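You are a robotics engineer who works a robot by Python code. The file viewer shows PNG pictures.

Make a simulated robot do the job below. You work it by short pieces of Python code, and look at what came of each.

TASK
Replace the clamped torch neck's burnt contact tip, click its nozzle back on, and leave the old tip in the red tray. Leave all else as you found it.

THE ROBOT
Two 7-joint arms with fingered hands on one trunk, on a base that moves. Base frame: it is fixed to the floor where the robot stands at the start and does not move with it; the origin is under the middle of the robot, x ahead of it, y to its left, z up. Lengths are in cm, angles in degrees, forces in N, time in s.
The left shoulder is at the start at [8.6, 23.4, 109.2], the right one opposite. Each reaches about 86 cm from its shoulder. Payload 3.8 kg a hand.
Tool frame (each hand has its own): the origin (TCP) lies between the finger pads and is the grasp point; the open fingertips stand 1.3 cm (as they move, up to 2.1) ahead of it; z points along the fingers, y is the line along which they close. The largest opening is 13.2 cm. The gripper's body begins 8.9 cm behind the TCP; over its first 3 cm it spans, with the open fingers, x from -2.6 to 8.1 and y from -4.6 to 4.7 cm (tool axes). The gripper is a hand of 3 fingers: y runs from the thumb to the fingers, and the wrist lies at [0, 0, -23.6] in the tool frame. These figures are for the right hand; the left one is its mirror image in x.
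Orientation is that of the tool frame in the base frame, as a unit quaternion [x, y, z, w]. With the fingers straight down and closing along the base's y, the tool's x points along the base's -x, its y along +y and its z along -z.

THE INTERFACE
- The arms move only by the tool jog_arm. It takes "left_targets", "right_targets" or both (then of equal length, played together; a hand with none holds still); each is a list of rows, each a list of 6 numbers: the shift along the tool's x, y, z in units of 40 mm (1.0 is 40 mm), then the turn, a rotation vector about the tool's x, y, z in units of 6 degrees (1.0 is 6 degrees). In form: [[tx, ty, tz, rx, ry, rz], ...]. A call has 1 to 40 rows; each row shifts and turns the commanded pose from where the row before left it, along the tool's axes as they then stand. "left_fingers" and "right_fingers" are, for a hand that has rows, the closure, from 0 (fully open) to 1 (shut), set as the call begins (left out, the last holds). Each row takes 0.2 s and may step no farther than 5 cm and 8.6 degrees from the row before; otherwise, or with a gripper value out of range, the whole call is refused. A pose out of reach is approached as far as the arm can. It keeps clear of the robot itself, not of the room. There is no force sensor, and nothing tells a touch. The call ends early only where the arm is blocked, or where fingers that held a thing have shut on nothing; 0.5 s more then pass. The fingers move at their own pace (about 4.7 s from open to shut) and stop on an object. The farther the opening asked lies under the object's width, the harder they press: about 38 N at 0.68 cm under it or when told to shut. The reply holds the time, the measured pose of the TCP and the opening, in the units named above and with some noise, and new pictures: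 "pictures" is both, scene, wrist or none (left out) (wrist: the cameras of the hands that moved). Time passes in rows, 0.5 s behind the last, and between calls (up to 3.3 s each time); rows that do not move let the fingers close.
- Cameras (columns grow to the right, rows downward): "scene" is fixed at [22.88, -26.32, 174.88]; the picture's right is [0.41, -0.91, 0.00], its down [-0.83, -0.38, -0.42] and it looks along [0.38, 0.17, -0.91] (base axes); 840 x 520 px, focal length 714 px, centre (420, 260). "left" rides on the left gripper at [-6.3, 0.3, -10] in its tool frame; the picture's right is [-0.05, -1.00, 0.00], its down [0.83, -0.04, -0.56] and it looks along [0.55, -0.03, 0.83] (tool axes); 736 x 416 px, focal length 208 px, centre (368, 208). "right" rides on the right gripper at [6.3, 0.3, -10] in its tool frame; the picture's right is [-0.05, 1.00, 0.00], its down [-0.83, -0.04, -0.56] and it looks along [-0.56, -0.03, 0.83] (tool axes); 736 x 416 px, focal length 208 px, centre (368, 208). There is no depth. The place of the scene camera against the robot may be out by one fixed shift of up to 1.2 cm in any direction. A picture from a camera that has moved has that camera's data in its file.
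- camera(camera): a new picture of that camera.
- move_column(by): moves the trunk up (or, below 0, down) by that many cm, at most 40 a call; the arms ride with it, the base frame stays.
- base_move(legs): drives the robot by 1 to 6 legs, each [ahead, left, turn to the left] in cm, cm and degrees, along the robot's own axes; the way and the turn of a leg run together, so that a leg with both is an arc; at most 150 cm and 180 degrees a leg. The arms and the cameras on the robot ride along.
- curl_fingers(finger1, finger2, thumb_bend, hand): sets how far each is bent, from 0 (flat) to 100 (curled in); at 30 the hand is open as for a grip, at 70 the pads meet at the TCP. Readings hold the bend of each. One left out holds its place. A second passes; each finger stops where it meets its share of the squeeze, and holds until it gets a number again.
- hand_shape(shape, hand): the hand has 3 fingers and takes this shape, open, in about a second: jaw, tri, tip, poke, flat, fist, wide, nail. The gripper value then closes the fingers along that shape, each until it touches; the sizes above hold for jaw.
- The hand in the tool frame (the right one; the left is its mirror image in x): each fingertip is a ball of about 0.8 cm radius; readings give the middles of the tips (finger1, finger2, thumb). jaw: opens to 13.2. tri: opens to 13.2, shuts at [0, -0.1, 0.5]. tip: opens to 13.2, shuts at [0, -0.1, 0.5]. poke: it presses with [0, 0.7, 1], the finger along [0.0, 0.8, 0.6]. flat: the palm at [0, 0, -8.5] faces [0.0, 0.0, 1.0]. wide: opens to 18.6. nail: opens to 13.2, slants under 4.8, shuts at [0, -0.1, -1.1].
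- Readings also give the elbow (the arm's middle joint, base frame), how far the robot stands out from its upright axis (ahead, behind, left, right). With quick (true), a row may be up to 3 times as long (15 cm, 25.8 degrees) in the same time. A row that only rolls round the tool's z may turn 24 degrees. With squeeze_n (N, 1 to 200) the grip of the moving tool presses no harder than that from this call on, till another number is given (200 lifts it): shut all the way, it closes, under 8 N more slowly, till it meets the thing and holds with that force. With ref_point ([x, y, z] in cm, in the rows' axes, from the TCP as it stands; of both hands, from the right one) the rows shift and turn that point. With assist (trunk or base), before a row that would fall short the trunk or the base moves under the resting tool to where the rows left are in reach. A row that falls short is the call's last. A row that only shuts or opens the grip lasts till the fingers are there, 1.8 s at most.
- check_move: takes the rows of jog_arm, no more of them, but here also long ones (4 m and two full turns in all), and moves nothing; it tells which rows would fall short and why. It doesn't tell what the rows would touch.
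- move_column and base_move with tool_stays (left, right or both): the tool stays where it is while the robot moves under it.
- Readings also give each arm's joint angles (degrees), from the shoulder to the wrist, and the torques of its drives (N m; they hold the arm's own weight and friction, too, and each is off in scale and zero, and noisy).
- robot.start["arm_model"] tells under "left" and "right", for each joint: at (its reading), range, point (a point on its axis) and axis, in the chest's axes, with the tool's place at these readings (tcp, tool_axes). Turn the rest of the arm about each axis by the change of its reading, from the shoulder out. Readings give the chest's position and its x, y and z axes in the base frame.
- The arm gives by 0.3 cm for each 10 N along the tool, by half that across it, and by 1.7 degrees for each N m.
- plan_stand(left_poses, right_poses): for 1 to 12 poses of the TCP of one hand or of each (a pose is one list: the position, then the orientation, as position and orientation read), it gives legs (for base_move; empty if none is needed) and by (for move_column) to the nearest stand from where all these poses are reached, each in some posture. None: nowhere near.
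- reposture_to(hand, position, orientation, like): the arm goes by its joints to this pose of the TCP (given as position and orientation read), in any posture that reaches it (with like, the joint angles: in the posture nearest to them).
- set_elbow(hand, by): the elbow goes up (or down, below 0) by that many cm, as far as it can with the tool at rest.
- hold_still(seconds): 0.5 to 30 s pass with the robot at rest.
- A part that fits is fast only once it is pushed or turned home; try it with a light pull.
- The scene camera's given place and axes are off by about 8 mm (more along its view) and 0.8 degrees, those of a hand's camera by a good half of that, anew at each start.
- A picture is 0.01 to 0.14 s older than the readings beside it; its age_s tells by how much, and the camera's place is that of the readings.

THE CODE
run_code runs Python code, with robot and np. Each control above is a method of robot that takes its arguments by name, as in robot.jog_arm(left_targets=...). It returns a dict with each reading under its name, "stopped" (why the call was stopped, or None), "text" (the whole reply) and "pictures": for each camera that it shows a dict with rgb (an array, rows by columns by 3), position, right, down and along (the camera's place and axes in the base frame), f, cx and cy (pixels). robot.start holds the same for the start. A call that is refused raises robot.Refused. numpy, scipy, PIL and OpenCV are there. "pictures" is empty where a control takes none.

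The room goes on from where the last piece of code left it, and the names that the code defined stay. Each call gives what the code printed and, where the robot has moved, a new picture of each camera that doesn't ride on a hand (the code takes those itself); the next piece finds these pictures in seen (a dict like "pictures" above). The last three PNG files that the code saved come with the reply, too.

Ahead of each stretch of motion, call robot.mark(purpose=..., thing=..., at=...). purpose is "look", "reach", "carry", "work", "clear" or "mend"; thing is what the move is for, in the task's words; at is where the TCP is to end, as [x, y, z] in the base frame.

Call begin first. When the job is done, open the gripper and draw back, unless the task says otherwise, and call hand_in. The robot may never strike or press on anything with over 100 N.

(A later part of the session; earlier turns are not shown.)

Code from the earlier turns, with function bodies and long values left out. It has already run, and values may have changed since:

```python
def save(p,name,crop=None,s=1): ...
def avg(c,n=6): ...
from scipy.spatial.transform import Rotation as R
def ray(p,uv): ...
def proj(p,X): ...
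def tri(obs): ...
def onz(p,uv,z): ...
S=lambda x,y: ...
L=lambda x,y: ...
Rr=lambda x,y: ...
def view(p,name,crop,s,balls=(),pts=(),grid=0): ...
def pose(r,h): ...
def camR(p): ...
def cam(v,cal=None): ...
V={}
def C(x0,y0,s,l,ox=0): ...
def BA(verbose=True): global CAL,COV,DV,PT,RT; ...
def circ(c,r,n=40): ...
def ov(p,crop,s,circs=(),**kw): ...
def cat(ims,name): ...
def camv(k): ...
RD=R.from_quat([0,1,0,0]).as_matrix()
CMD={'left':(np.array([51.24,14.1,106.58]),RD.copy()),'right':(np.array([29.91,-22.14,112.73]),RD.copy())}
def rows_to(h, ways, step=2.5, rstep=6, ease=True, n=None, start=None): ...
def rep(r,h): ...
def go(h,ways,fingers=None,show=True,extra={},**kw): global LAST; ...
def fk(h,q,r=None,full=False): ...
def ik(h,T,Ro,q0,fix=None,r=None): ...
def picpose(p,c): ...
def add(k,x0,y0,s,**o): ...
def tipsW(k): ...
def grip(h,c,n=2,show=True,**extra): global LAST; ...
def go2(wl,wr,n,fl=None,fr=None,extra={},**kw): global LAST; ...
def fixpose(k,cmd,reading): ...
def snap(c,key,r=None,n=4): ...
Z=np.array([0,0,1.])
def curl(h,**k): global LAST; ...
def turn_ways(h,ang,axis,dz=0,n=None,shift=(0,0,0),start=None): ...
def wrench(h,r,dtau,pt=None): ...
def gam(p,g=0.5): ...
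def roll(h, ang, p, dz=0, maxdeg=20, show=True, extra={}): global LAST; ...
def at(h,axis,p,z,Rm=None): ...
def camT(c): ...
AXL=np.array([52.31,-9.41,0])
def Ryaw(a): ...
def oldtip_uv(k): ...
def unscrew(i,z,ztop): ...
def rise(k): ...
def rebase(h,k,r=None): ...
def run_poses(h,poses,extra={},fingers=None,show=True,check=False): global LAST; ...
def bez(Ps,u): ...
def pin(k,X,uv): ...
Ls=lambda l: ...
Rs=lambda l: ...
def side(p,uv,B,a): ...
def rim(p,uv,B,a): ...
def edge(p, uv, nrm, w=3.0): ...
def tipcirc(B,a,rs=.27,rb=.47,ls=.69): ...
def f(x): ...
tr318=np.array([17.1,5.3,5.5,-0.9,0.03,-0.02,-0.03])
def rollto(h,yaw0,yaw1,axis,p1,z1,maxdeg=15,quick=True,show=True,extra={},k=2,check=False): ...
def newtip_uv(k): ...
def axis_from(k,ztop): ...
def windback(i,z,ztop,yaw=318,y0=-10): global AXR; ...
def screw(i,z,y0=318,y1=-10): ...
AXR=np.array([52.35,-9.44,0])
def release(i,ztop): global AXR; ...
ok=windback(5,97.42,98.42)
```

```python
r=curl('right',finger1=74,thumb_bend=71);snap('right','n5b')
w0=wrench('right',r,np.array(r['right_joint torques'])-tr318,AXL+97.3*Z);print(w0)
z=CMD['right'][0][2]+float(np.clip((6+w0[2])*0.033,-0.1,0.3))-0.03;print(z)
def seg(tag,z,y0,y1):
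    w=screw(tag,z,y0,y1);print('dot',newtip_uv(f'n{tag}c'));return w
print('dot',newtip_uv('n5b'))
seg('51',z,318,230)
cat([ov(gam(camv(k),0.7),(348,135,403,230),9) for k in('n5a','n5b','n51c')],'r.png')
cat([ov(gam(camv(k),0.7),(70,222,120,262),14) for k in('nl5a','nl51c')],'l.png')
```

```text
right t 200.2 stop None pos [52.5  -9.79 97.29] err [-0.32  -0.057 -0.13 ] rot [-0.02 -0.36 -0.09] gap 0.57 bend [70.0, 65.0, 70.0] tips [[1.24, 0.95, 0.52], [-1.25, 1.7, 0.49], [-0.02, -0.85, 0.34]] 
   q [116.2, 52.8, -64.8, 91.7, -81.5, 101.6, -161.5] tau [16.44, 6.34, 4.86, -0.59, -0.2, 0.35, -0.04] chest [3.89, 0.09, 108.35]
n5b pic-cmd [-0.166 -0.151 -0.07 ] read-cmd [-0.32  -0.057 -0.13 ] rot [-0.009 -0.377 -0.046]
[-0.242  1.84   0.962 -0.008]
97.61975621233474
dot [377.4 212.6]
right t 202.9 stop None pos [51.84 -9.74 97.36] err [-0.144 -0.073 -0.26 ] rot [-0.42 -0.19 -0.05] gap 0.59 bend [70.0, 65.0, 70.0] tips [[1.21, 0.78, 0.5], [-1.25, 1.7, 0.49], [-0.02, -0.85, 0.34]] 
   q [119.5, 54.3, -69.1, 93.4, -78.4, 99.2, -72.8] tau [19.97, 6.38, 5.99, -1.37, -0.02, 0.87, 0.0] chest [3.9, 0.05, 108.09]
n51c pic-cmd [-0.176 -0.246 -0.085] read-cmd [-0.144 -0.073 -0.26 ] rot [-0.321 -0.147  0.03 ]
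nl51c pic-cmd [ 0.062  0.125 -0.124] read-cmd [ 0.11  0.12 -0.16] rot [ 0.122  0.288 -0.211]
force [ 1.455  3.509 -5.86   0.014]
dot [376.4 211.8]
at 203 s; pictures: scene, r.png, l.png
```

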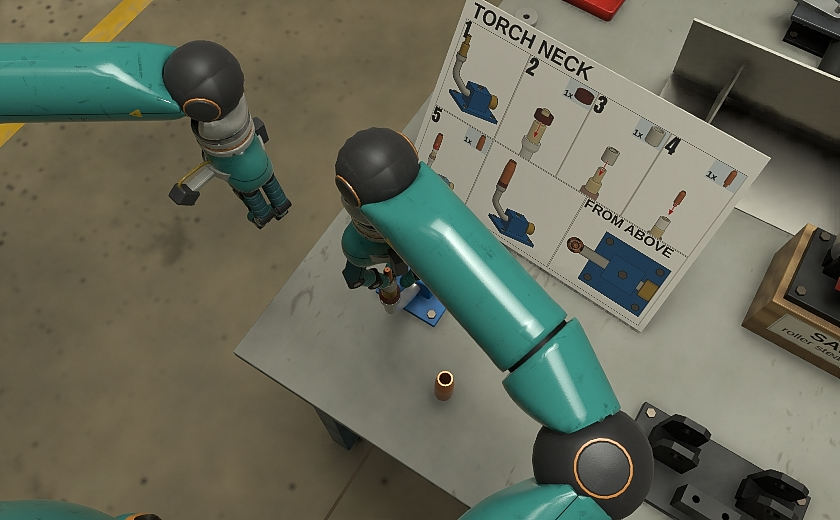

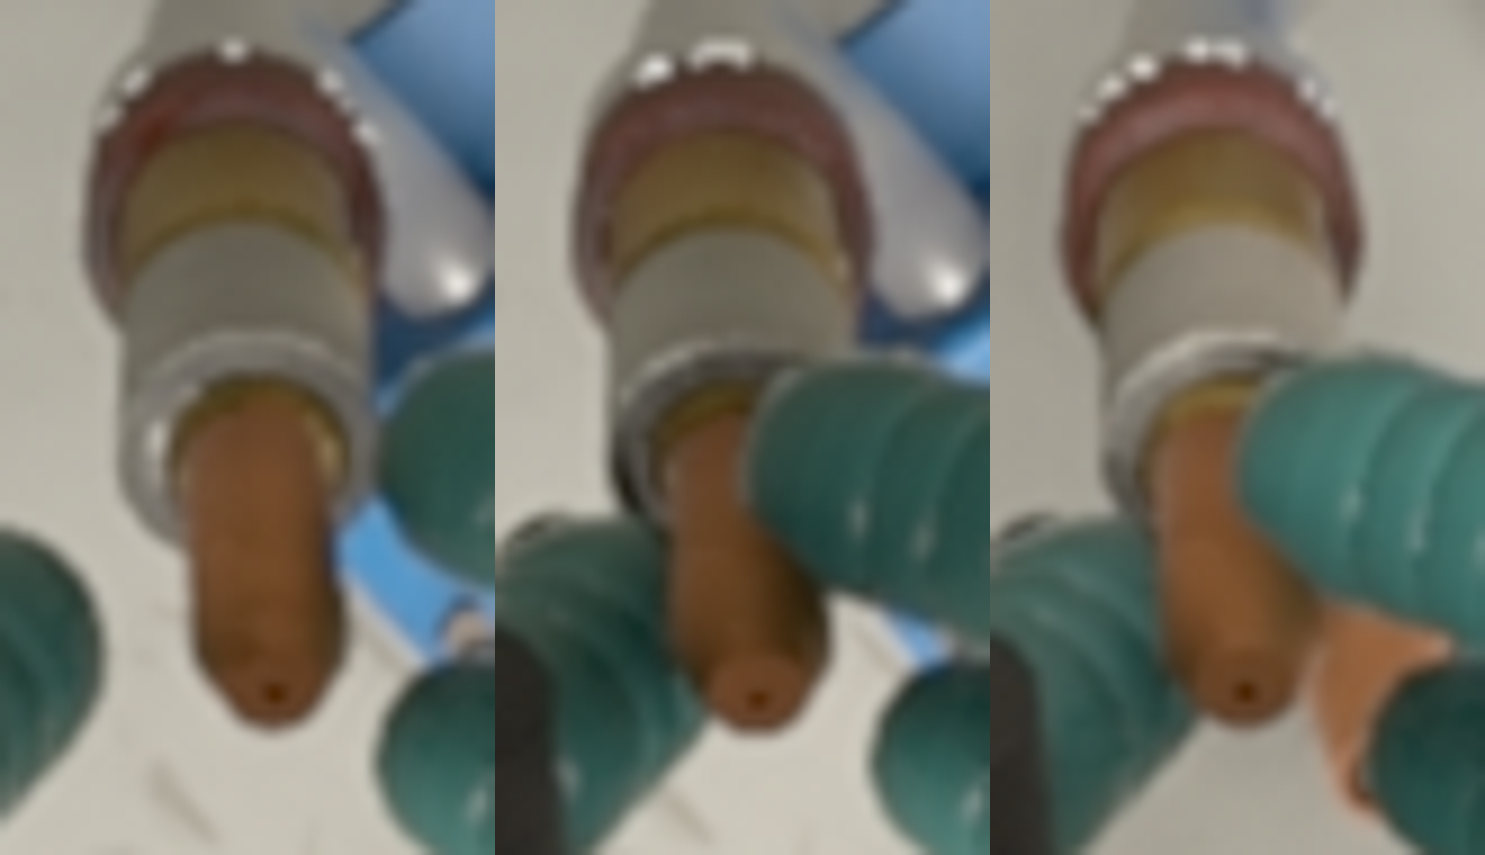

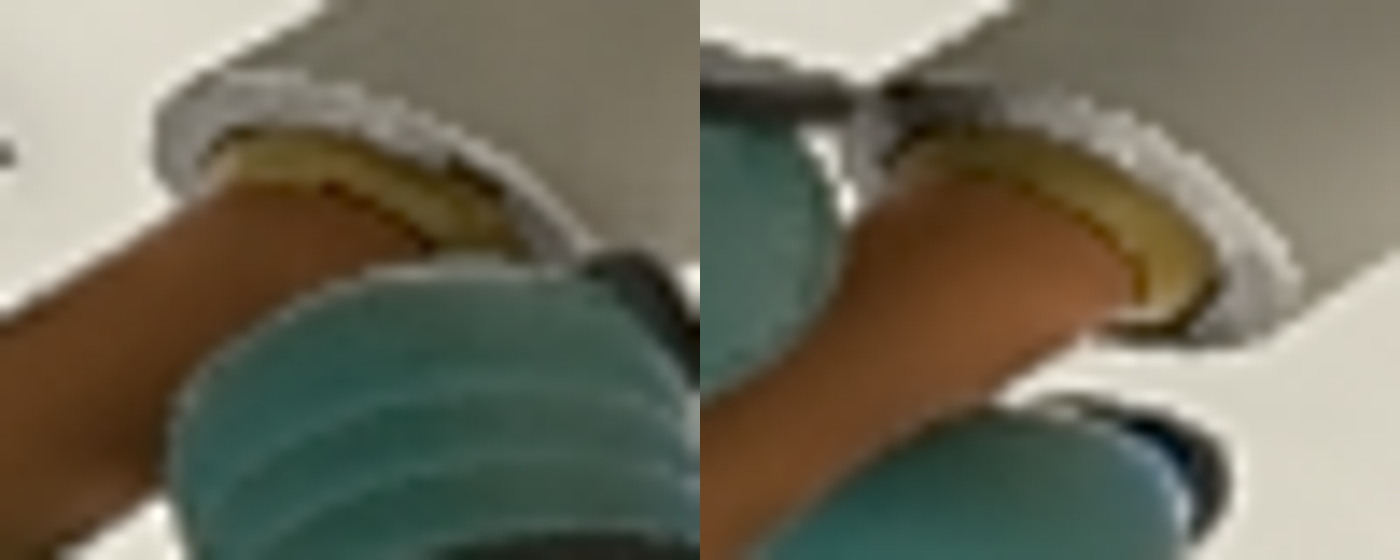

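```python
AXR=AXR+[0.04,0.1,0]
seg('52',z-0.03,230,110)
cat([ov(gam(camv(k),0.7),(348,135,403,230),9) for k in('n5b','n51c','n52c')],'r.png')
cat([ov(gam(camv(k),0.7),(70,222,120,262),14) for k in('nl51c','nl52c')],'l.png')
```

```text
right t 206.5 stop None pos [52.5  -9.21 97.39] err [ 0.165 -0.714 -0.2  ] rot [-0.45 -0.24 -0.37] gap 0.21 bend [72.0, 65.0, 70.0] tips [[1.17, 0.43, 0.28], [-1.25, 1.7, 0.49], [-0.06, -0.78, 0.24]] 
   q [126.0, 54.0, -79.2, 91.4, -74.1, 93.3, 45.8] tau [21.31, -0.62, 7.99, -0.02, 2.15, -1.36, 0.04] chest [3.9, -0.1, 108.13]
n52c pic-cmd [ 0.134 -0.673 -0.215] read-cmd [ 0.165 -0.714 -0.2  ] rot [-0.556 -0.234 -0.324]
nl52c pic-cmd [ 0.084 -0.077 -0.114] read-cmd [ 0.04 -0.08 -0.1 ] rot [ 0.297  0.431 -0.327]
force [ 5.874 -9.207 -5.102  0.043]
dot [380.8 217.8]
at 206 s; pictures: scene, r.png, l.png
```

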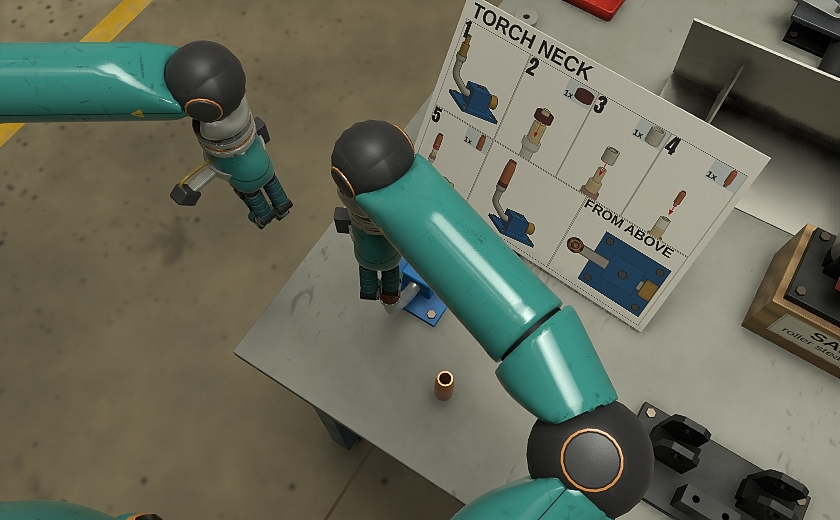

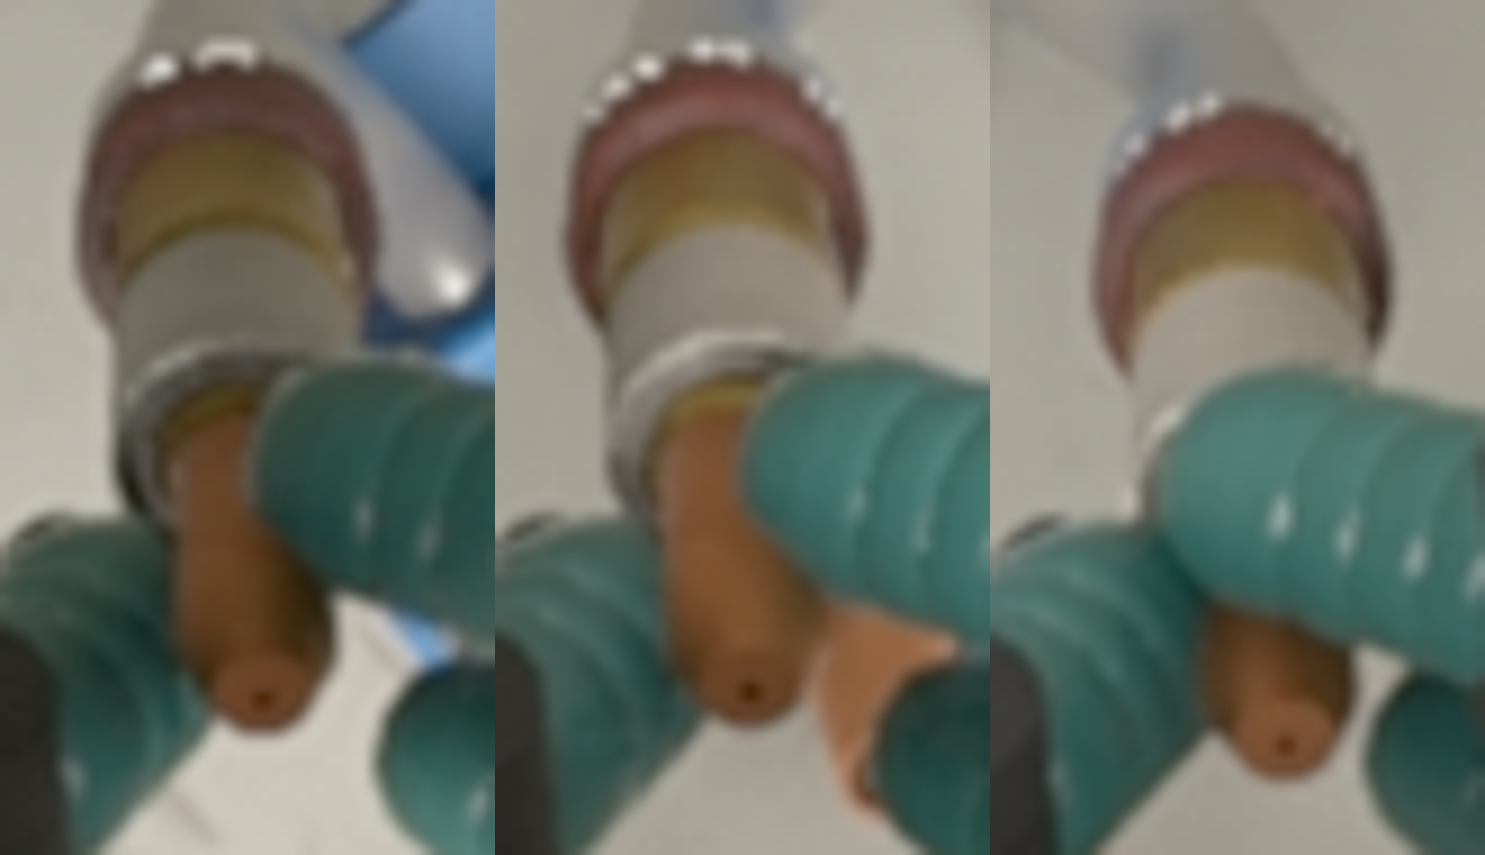

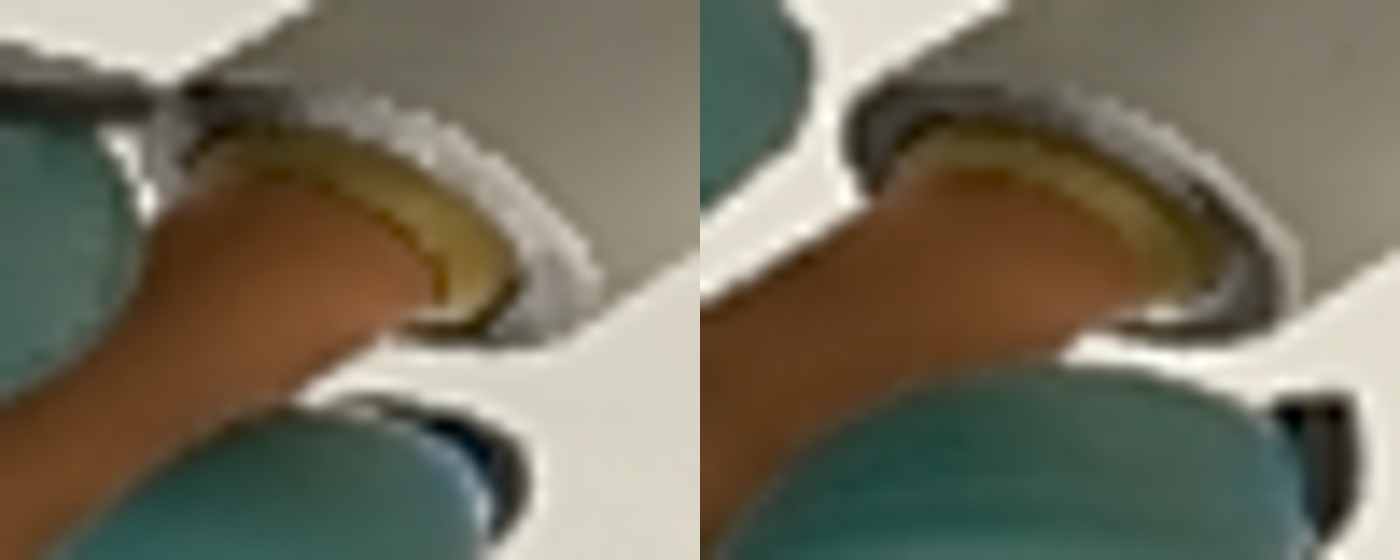

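```python
r=curl('right',finger1=65,thumb_bend=65);snap('right','n6a');snap('left','nl6a')
rebase('right','n6a');V['n6a']['pose']=CMD['right']
p,ax=axis_from('n6a',98.37);print(p,ax)
tr110=np.array(r['right_joint torques'])
cat([ov(gam(camv(k),0.7),(70,222,120,262),14) for k in('nl5a','nl6a')],'l.png')
ov(gam(camv('n6a'),0.7),(338,135,413,230),9,pts=[newtip_uv('n6a')]).save('r.png')
```

```text
right t 207.5 stop None pos [52.25 -8.61 97.59] err [-0.085 -0.114  0.   ] rot [-0.36 -0.31 -0.05] gap 2.22 bend [64.0, 65.0, 65.0] tips [[1.16, 1.73, 0.52], [-1.25, 1.7, 0.49], [-0.05, -1.82, 0.31]] 
   q [126.1, 53.7, -79.0, 91.6, -73.9, 93.1, 46.1] tau [17.04, 4.9, 5.42, -1.53, -0.07, 0.08, -0.11] chest [3.87, 0.12, 108.19]
n6a pic-cmd [-0.077 -0.237 -0.063] read-cmd [-0.085 -0.114  0.   ] rot [-0.236 -0.26   0.02 ]
nl6a pic-cmd [ 0.03   0.131 -0.106] read-cmd [ 0.14 -0.01 -0.13] rot [ 0.172  0.295 -0.236]
[ 0.776  0.23  -0.811] [52.299 -9.476 98.374]
at 208 s; pictures: scene, l.png, r.png
```

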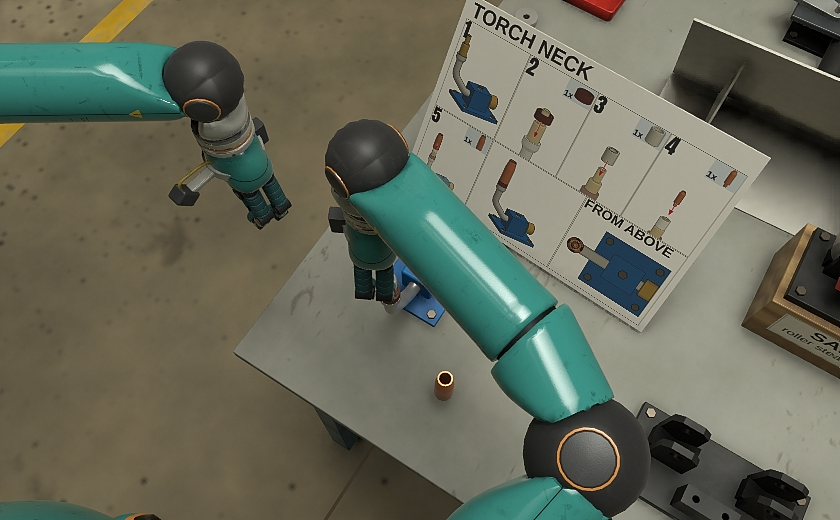

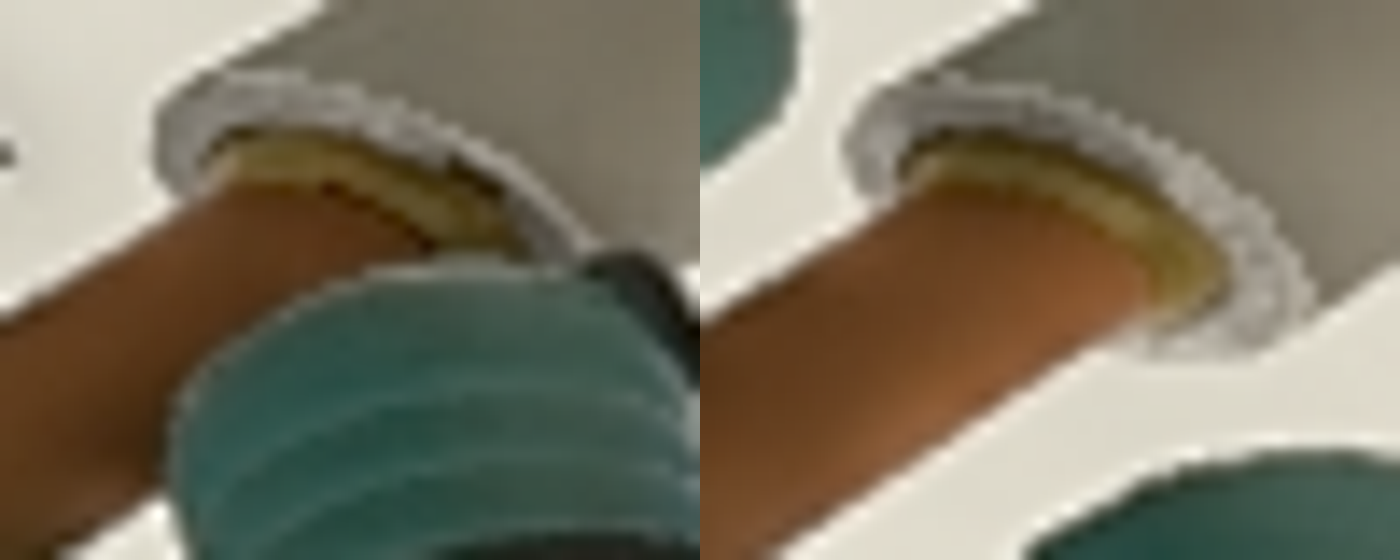

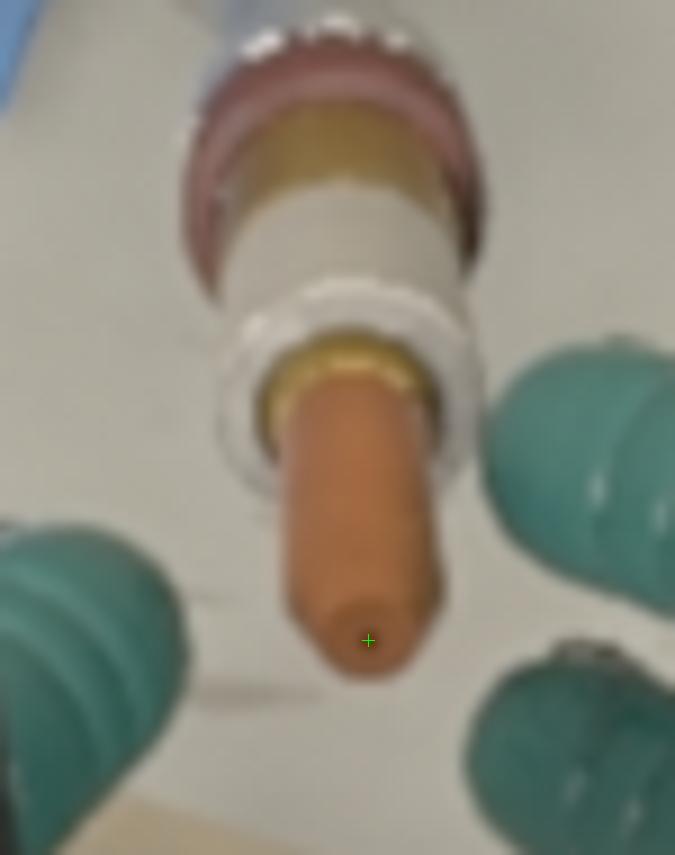

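```python
AXR=ax.copy();PR=np.array([0.67,0.07,0])
r=go('right',[(at('right',AXR,PR,97.25,Ryaw(110)),Ryaw(110))],n=2,show=False)
r=curl('right',finger1=74,thumb_bend=71);snap('right','n6b')
w0=wrench('right',r,np.array(r['right_joint torques'])-tr110,AXL+97.3*Z);print(w0,newtip_uv('n6b'))
seg('61',97.25+float(np.clip((4+w0[2])*0.033,-0.1,0.25)),110,65)
cat([ov(gam(camv(k),0.7),(348,135,403,230),9) for k in('n6a','n6b','n61c')],'r.png')
cat([ov(gam(camv(k),0.7),(70,222,120,262),14) for k in('nl6a','nl61c')],'l.png')
```

```text
right t 209.3 stop None pos [52.08 -8.86 97.19] err [-0.056 -0.038 -0.06 ] rot [ 0.35 -0.1  -0.21] gap 0.57 bend [70.0, 65.0, 70.0] tips [[1.21, 0.79, 0.43], [-1.25, 1.7, 0.49], [0.05, -0.92, 0.52]] 
   q [125.6, 54.4, -78.9, 92.3, -73.8, 92.6, 46.1] tau [17.64, 3.81, 5.35, -2.04, -0.24, -0.26, -0.12] chest [3.87, 0.09, 108.19]
n6b pic-cmd [ 0.004 -0.076  0.11 ] read-cmd [-0.056 -0.038 -0.06 ] rot [ 0.231 -0.143 -0.094]
[-1.261 -1.11   0.192 -0.003] [374.8 212.6]
right t 211.1 stop None pos [52.37 -9.   97.22] err [-0.276 -0.102 -0.168] rot [ 0.11  0.47 -0.32] gap 0.52 bend [72.0, 65.0, 68.0] tips [[1.19, 0.6, 0.29], [-1.25, 1.7, 0.49], [0.01, -1.13, 0.3]] 
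   q [127.4, 54.3, -81.9, 90.8, -72.0, 91.4, 89.6] tau [20.52, 5.02, 6.55, -2.96, -0.94, -1.06, -0.05] chest [3.86, 0.07, 108.19]
n61c pic-cmd [-0.135 -0.135 -0.196] read-cmd [-0.276 -0.102 -0.168] rot [ 0.055  0.458 -0.236]
nl61c pic-cmd [ 0.015  0.093 -0.073] read-cmd [ 0.13 -0.05 -0.09] rot [ 0.188  0.266 -0.241]
force [-5.643 -2.317 -4.427  0.008]
dot [375.  216.6]
at 211 s; pictures: scene, r.png, l.png
```

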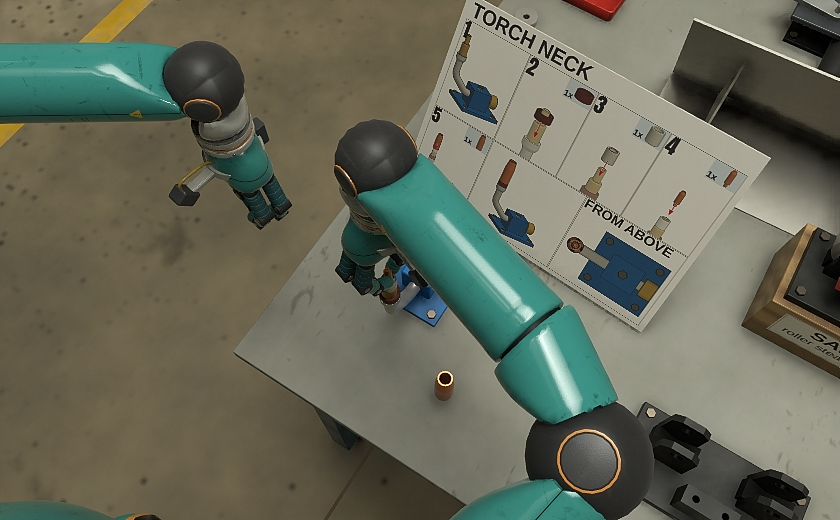

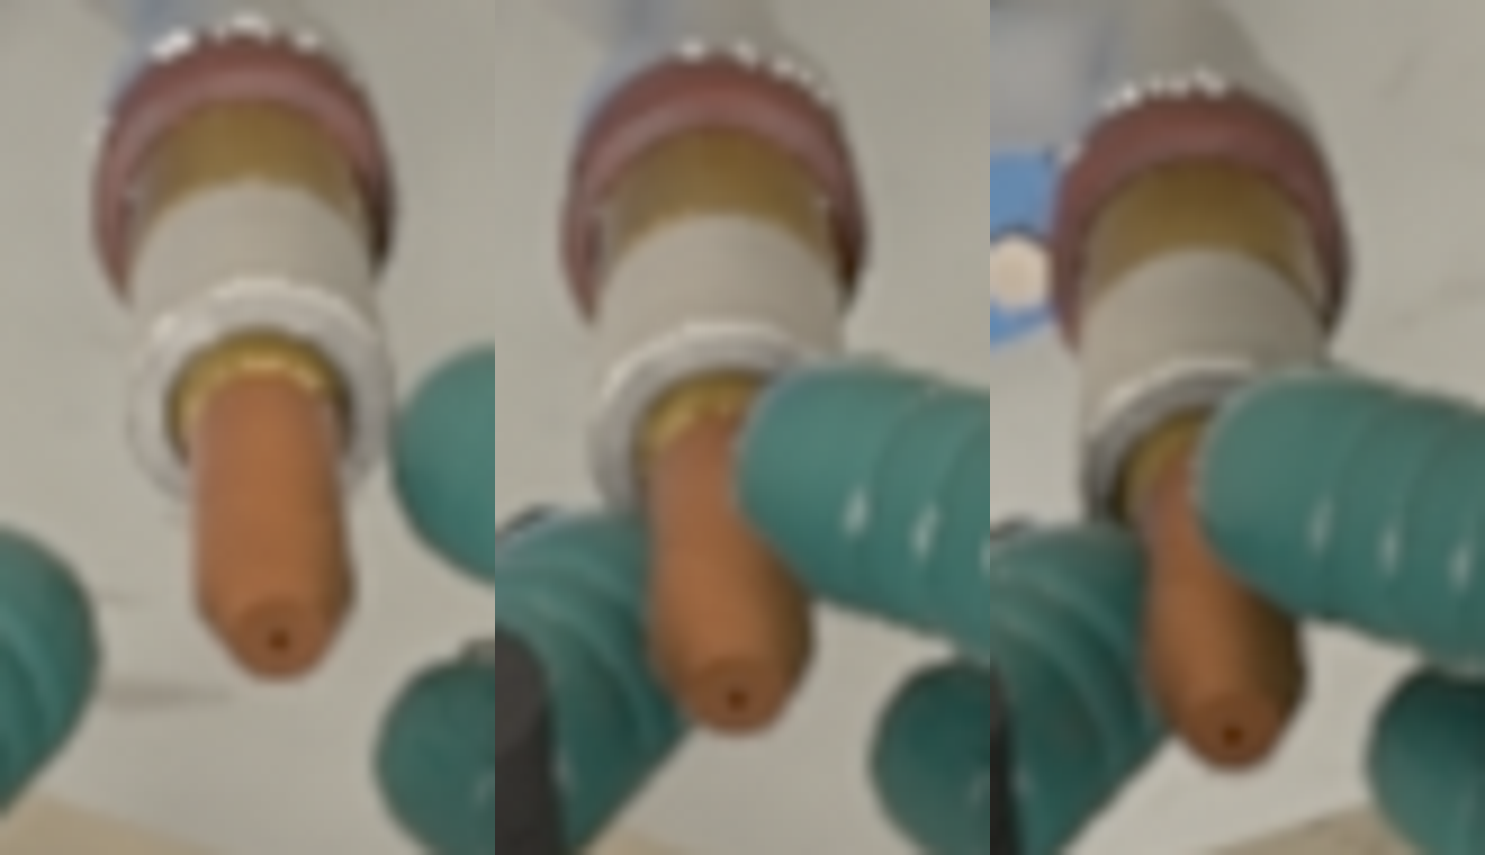

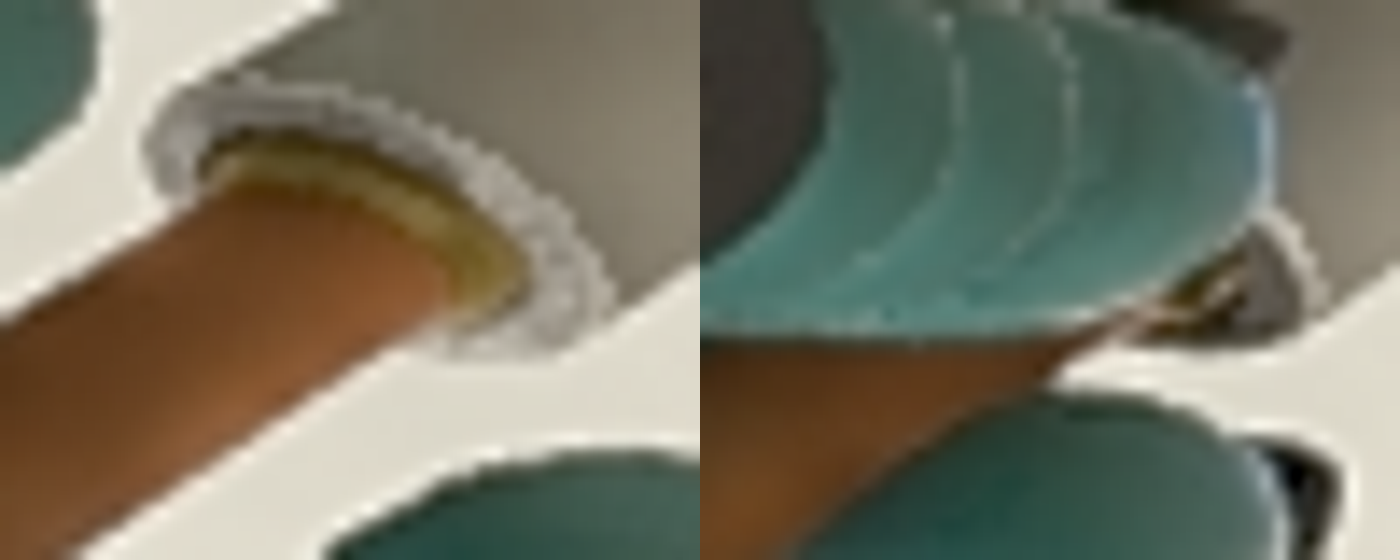

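```python
NZ,e=tri([(cam(V['r8']),(383,252.6)),(cam(V['s44']),(445.2,378.6)),(cam(V['l9']),(430.2,172.0))]);print(NZ,e)
print(onz(cam(V['r8']),(383,252.6),NZ[2]))
robot.mark(purpose='clear',thing='new contact tip',at=[52.5,-9.5,101.5])
r=grip('right',0.68,n=1)
snap('right','r60');snap('left','l60');snap('scene','s60');rebase('right','r60')
cat([ov(gam(camv(k),0.7),(378,262,400,292),16) for k in('s10','sn4d','s60')],'s.png')
```

```text
[ 47.019 -19.689  84.68 ] [0.07, 0.05, 0.07]
[ 47.1   -19.735  84.68 ]
right t 212.3 stop None pos [52.62 -9.02 97.22] err [-0.026 -0.122 -0.168] rot [ 0.45  0.15 -0.16] gap 4.19 bend [57.0, 57.0, 58.0] tips [[1.2, 2.93, 0.53], [-1.17, 2.97, 0.52], [0.0, -2.94, 0.38]] 
   q [127.5, 54.2, -81.8, 90.6, -72.1, 91.4, 89.3] tau [17.42, 4.06, 5.36, -1.49, 0.0, 0.09, -0.08] chest [3.87, 0.1, 108.19]
r60 pic-cmd [ 0.05  -0.092  0.063] read-cmd [-0.026 -0.122 -0.168] rot [ 0.307  0.16  -0.059]
l60 pic-cmd [ 0.03   0.122 -0.096] read-cmd [ 0.14 -0.02 -0.12] rot [ 0.175  0.294 -0.236]
at 212 s; pictures: scene, s.png
```

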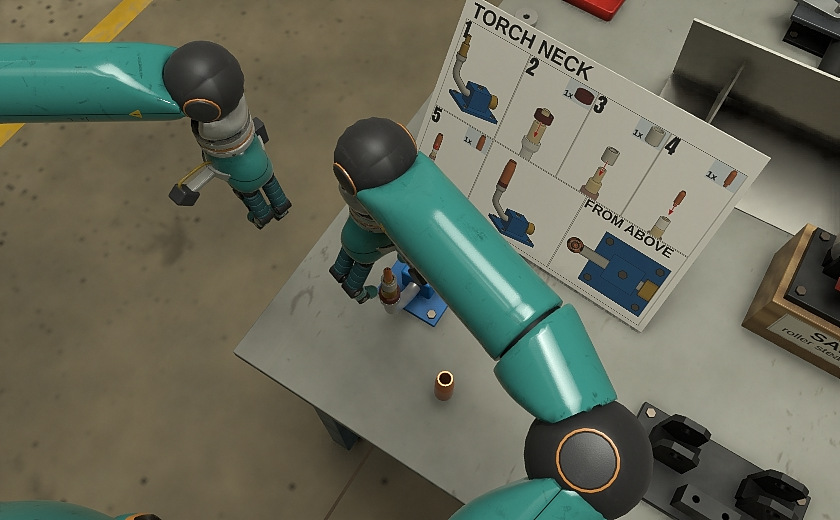

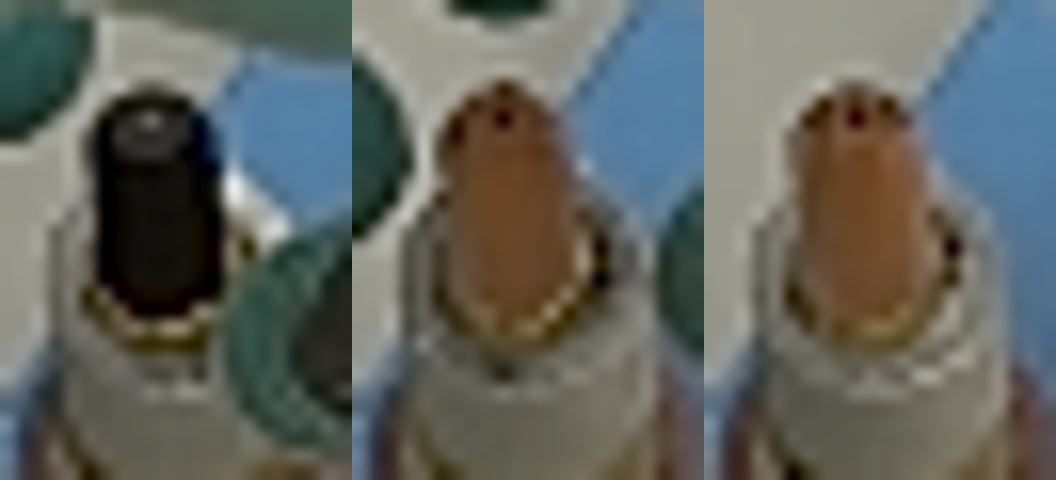

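```python
robot.mark(purpose='reach',thing='nozzle',at=[47.05,-20.03,81.3])
T,Rm=CMD['right']
r=go('right',[(T+[0,0,3.0],Ryaw(60)),(T+[-0.6,-1.5,4.2],Ryaw(52)),(np.array([49.8,-14.5,101.2]),Ryaw(35)),(np.array([47.8,-18.5,98]),Ryaw(18)),(np.array([47.1,-19.9,93]),Ryaw(4)),(np.array([47.05,-20.03,88]),RD),(np.array([47.05,-20.03,81.3]),RD)],step=2.6,rstep=8)
snap('right','r61');snap('left','l61');snap('scene','s61')
cat([ov(camv(k),(315,150,435,290),6) for k in('r2','r61')],'r.png')
ov(gam(camv('l61'),0.8),(20,175,190,300),8).save('l.png')
cat([ov(gam(camv(k),0.7),(368,258,408,318),12) for k in('s6','s61')],'s.png')
```

```text
right t 216.2 stop None pos [ 46.9 -19.9  81.3] err [-0.15  0.13  0.  ] rot [-0.34  0.   -0.23] gap 4.17 bend [57.0, 57.0, 58.0] tips [[1.2, 2.93, 0.53], [-1.17, 2.97, 0.52], [-0.04, -2.96, 0.51]] 
   q [116.3, 71.6, -97.0, 114.1, -85.5, 70.3, 155.9] tau [13.96, 3.69, 5.15, -0.37, -0.09, -0.03, 0.01] chest [3.9, -0.02, 108.03]
r61 pic-cmd [-0.115 -0.04  -0.013] read-cmd [-0.15  0.13  0.  ] rot [-0.364  0.139 -0.056]
l61 pic-cmd [ 0.033  0.101 -0.074] read-cmd [ 0.14 -0.03 -0.1 ] rot [ 0.178  0.28  -0.242]
at 216 s; pictures: scene, r.png, l.png, s.png
```

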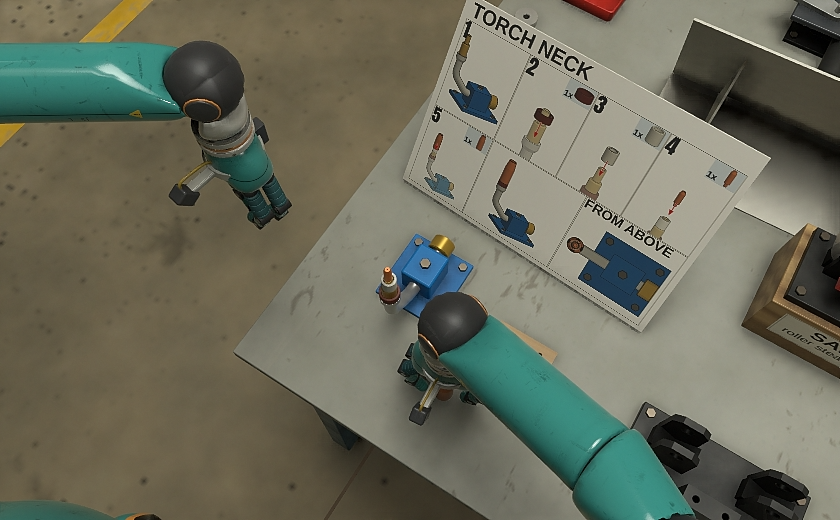

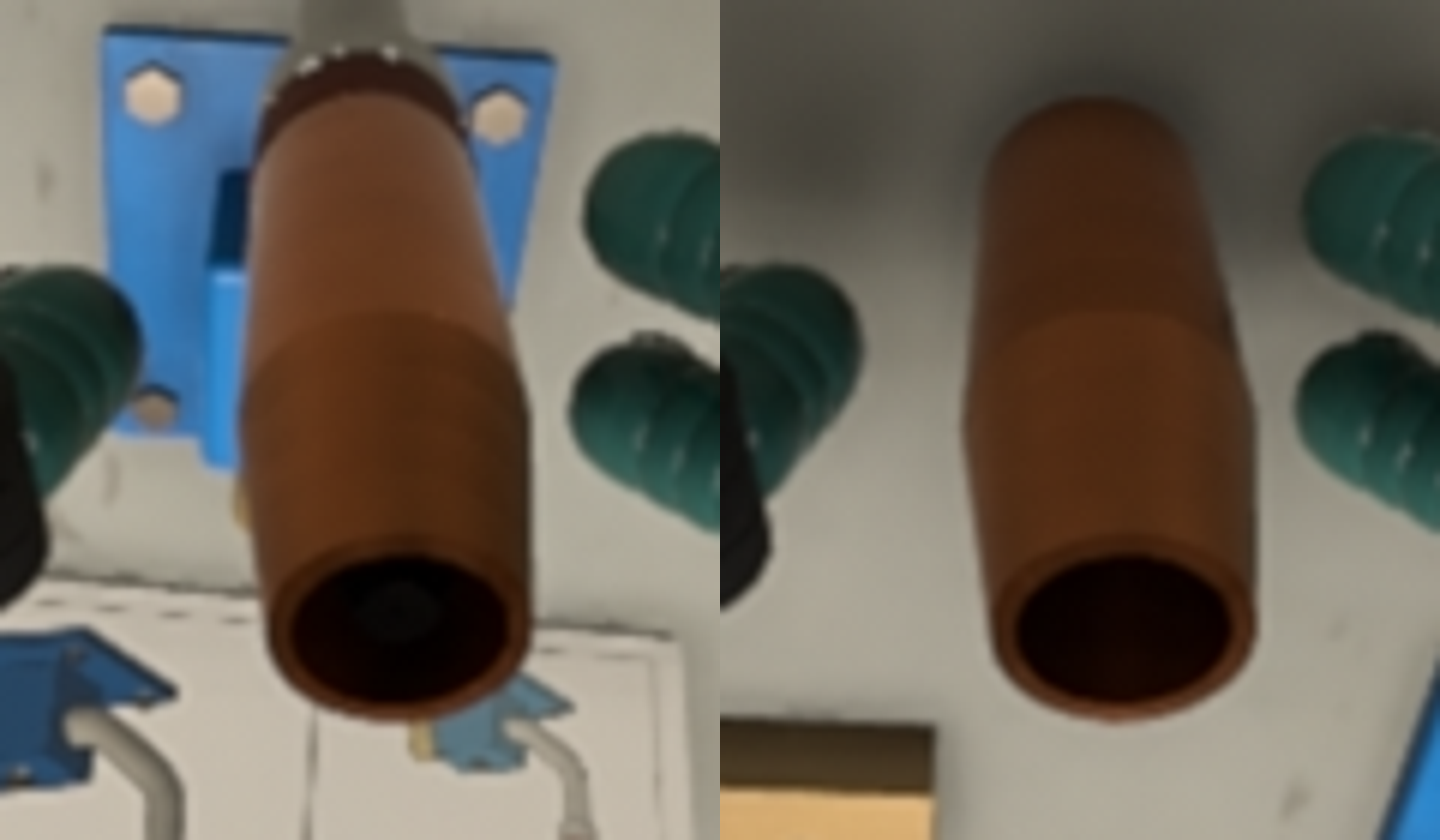

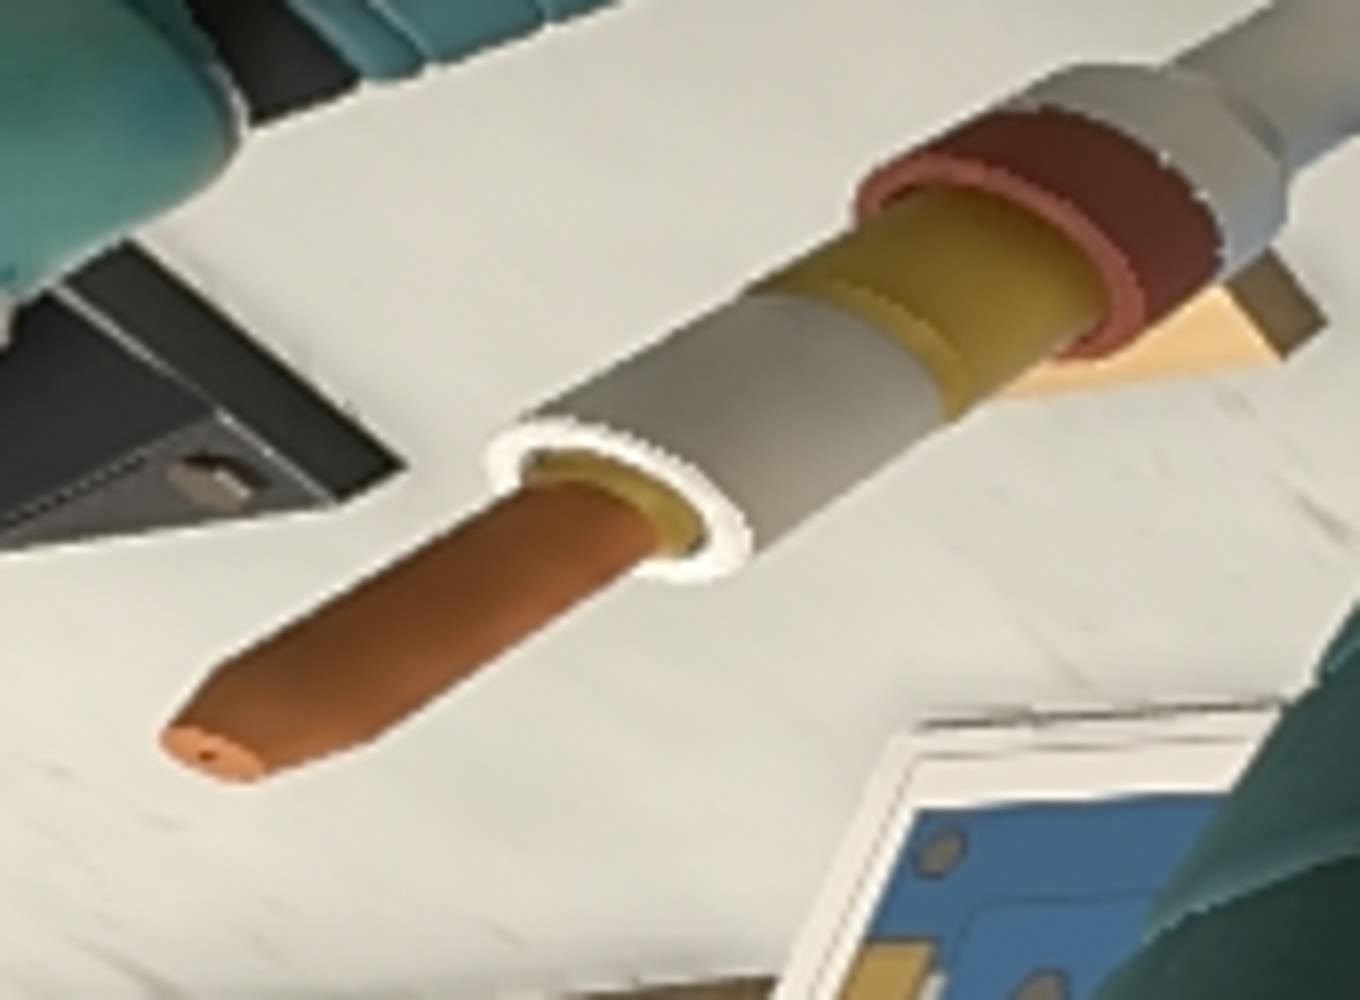

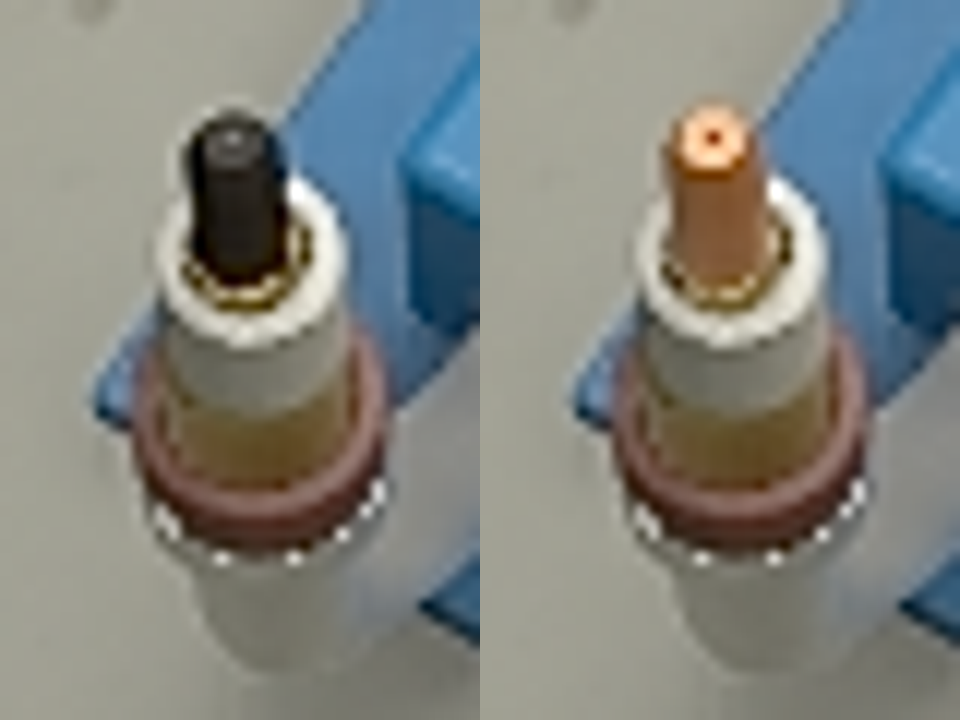

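```python
T,Rm=CMD['right'];CMD['right']=(T+[-0.09,0.03,0],R.from_rotvec(np.radians([-0.33,0.08,-0.1])).as_matrix()@Rm)
r=go('right',[(CMD['right'][0]+[0,-0.12,0],RD)],n=1,fingers=1.0,show=False)
r=grip('right',1.0,n=2)
snap('right','r62')
cat([ov(camv(k),(315,150,435,290),6) for k in('r5','r62')],'r.png')
```

```text
right t 218.0 stop None pos [ 46.96 -20.07  81.33] err [0.   0.05 0.03] rot [ 0.34 -0.34 -0.11] gap 1.74 bend [64.0, 65.0, 65.0] tips [[1.15, 1.77, 0.52], [-1.21, 1.74, 0.54], [-0.05, -1.46, 0.39]] 
   q [115.9, 72.3, -96.8, 114.2, -85.6, 69.6, 155.3] tau [14.61, 3.8, 5.32, -0.85, 0.0, 0.07, -0.04] chest [3.91, -0.01, 108.03]
r62 pic-cmd [ 0.049 -0.001  0.073] read-cmd [0.   0.05 0.03] rot [ 0.368 -0.225 -0.05 ]
at 218 s; pictures: scene, r.png
```

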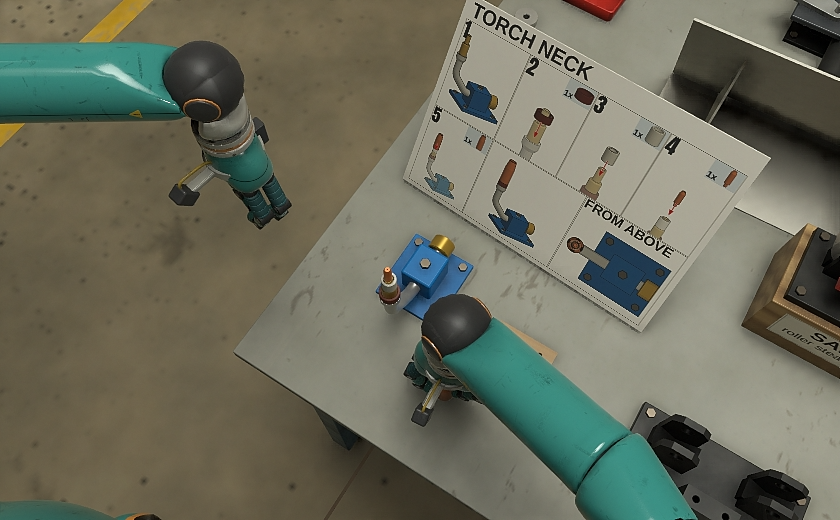

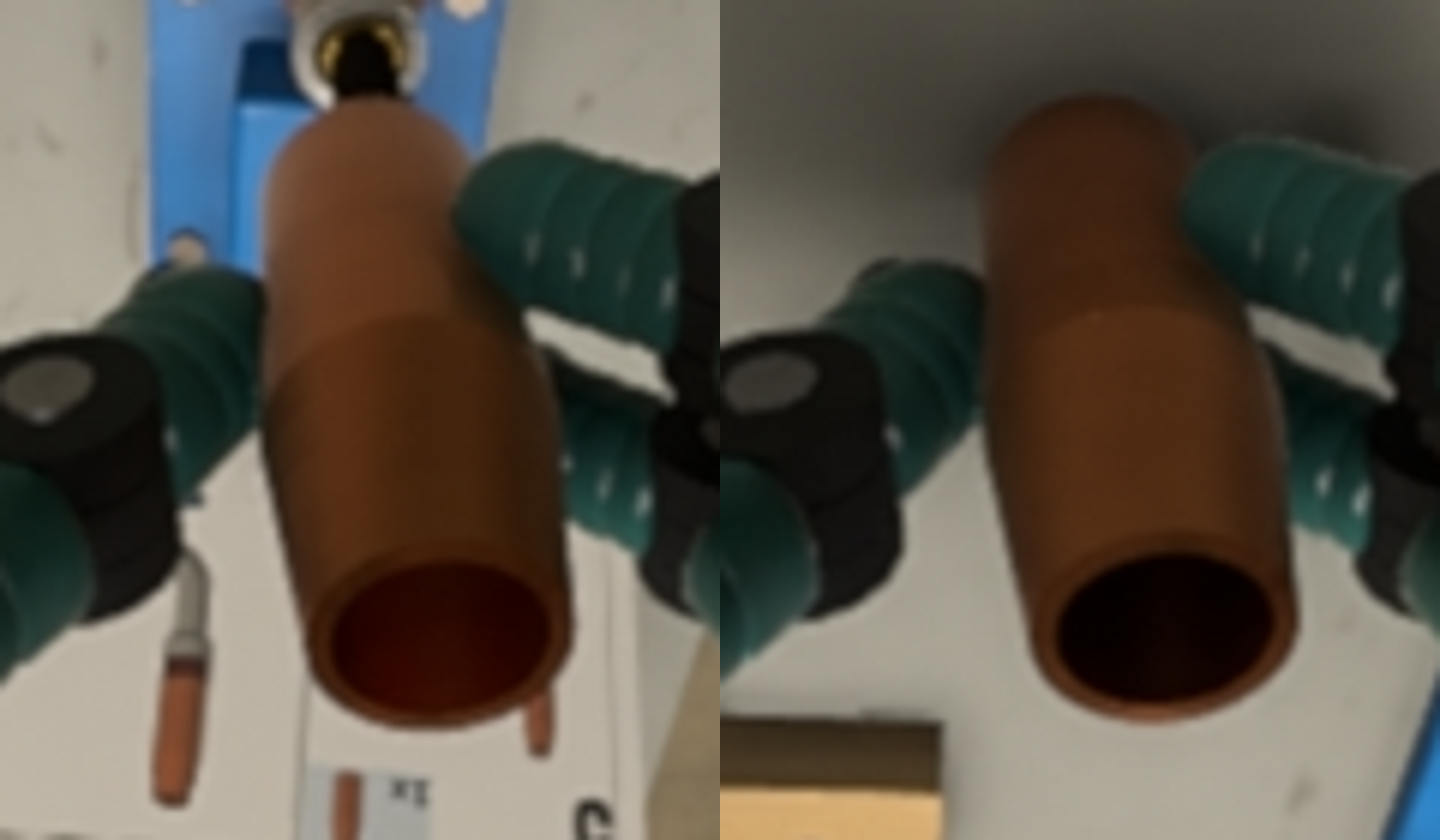

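```python
T,Rm=CMD['right'];CMD['right']=(T+[0.02,0.02,0.03],R.from_rotvec(np.radians([0.28,-0.2,-0.05])).as_matrix()@Rm)
robot.mark(purpose='carry',thing='nozzle',at=[52.3,-9.72,95.0])
Rt=R.from_rotvec(np.radians([1.2,0,0])).as_matrix()@RD
r=go('right',[(np.array([47,-20.1,90]),RD),[47.3,-19.4,96],[48.6,-17,101],(np.array([50.6,-13,103.4]),Rt),[52.3,-9.74,102.8]],step=2.8)
snap('right','r63');snap('left','l63');snap('scene','s63')
ov(gam(camv('r63'),0.8),(325,115,435,280),7).save('r.png')
ov(gam(camv('l63'),0.8),(0,175,190,340),7).save('l.png')
ov(gam(camv('s63'),0.8),(355,220,425,320),11).save('s.png')
```

```text
right t 221.5 stop None pos [ 52.22  -9.62 102.87] err [-0.08  0.12  0.07] rot [-0.05  0.11  0.57] gap 1.81 bend [64.0, 65.0, 65.0] tips [[1.15, 1.77, 0.52], [-1.21, 1.74, 0.54], [-0.04, -1.4, 0.31]] 
   q [136.2, 56.2, -86.5, 87.8, -64.9, 92.8, 150.4] tau [17.17, 3.8, 5.68, -2.6, 0.11, -0.06, -0.08] chest [3.89, -0.05, 108.15]
r63 pic-cmd [0.038 0.088 0.108] read-cmd [-0.08  0.12  0.07] rot [-0.046  0.247  0.429]
l63 pic-cmd [ 0.042  0.11  -0.095] read-cmd [ 0.15 -0.03 -0.11] rot [ 0.173  0.283 -0.246]
at 221 s; pictures: scene, r.png, l.png, s.png
```

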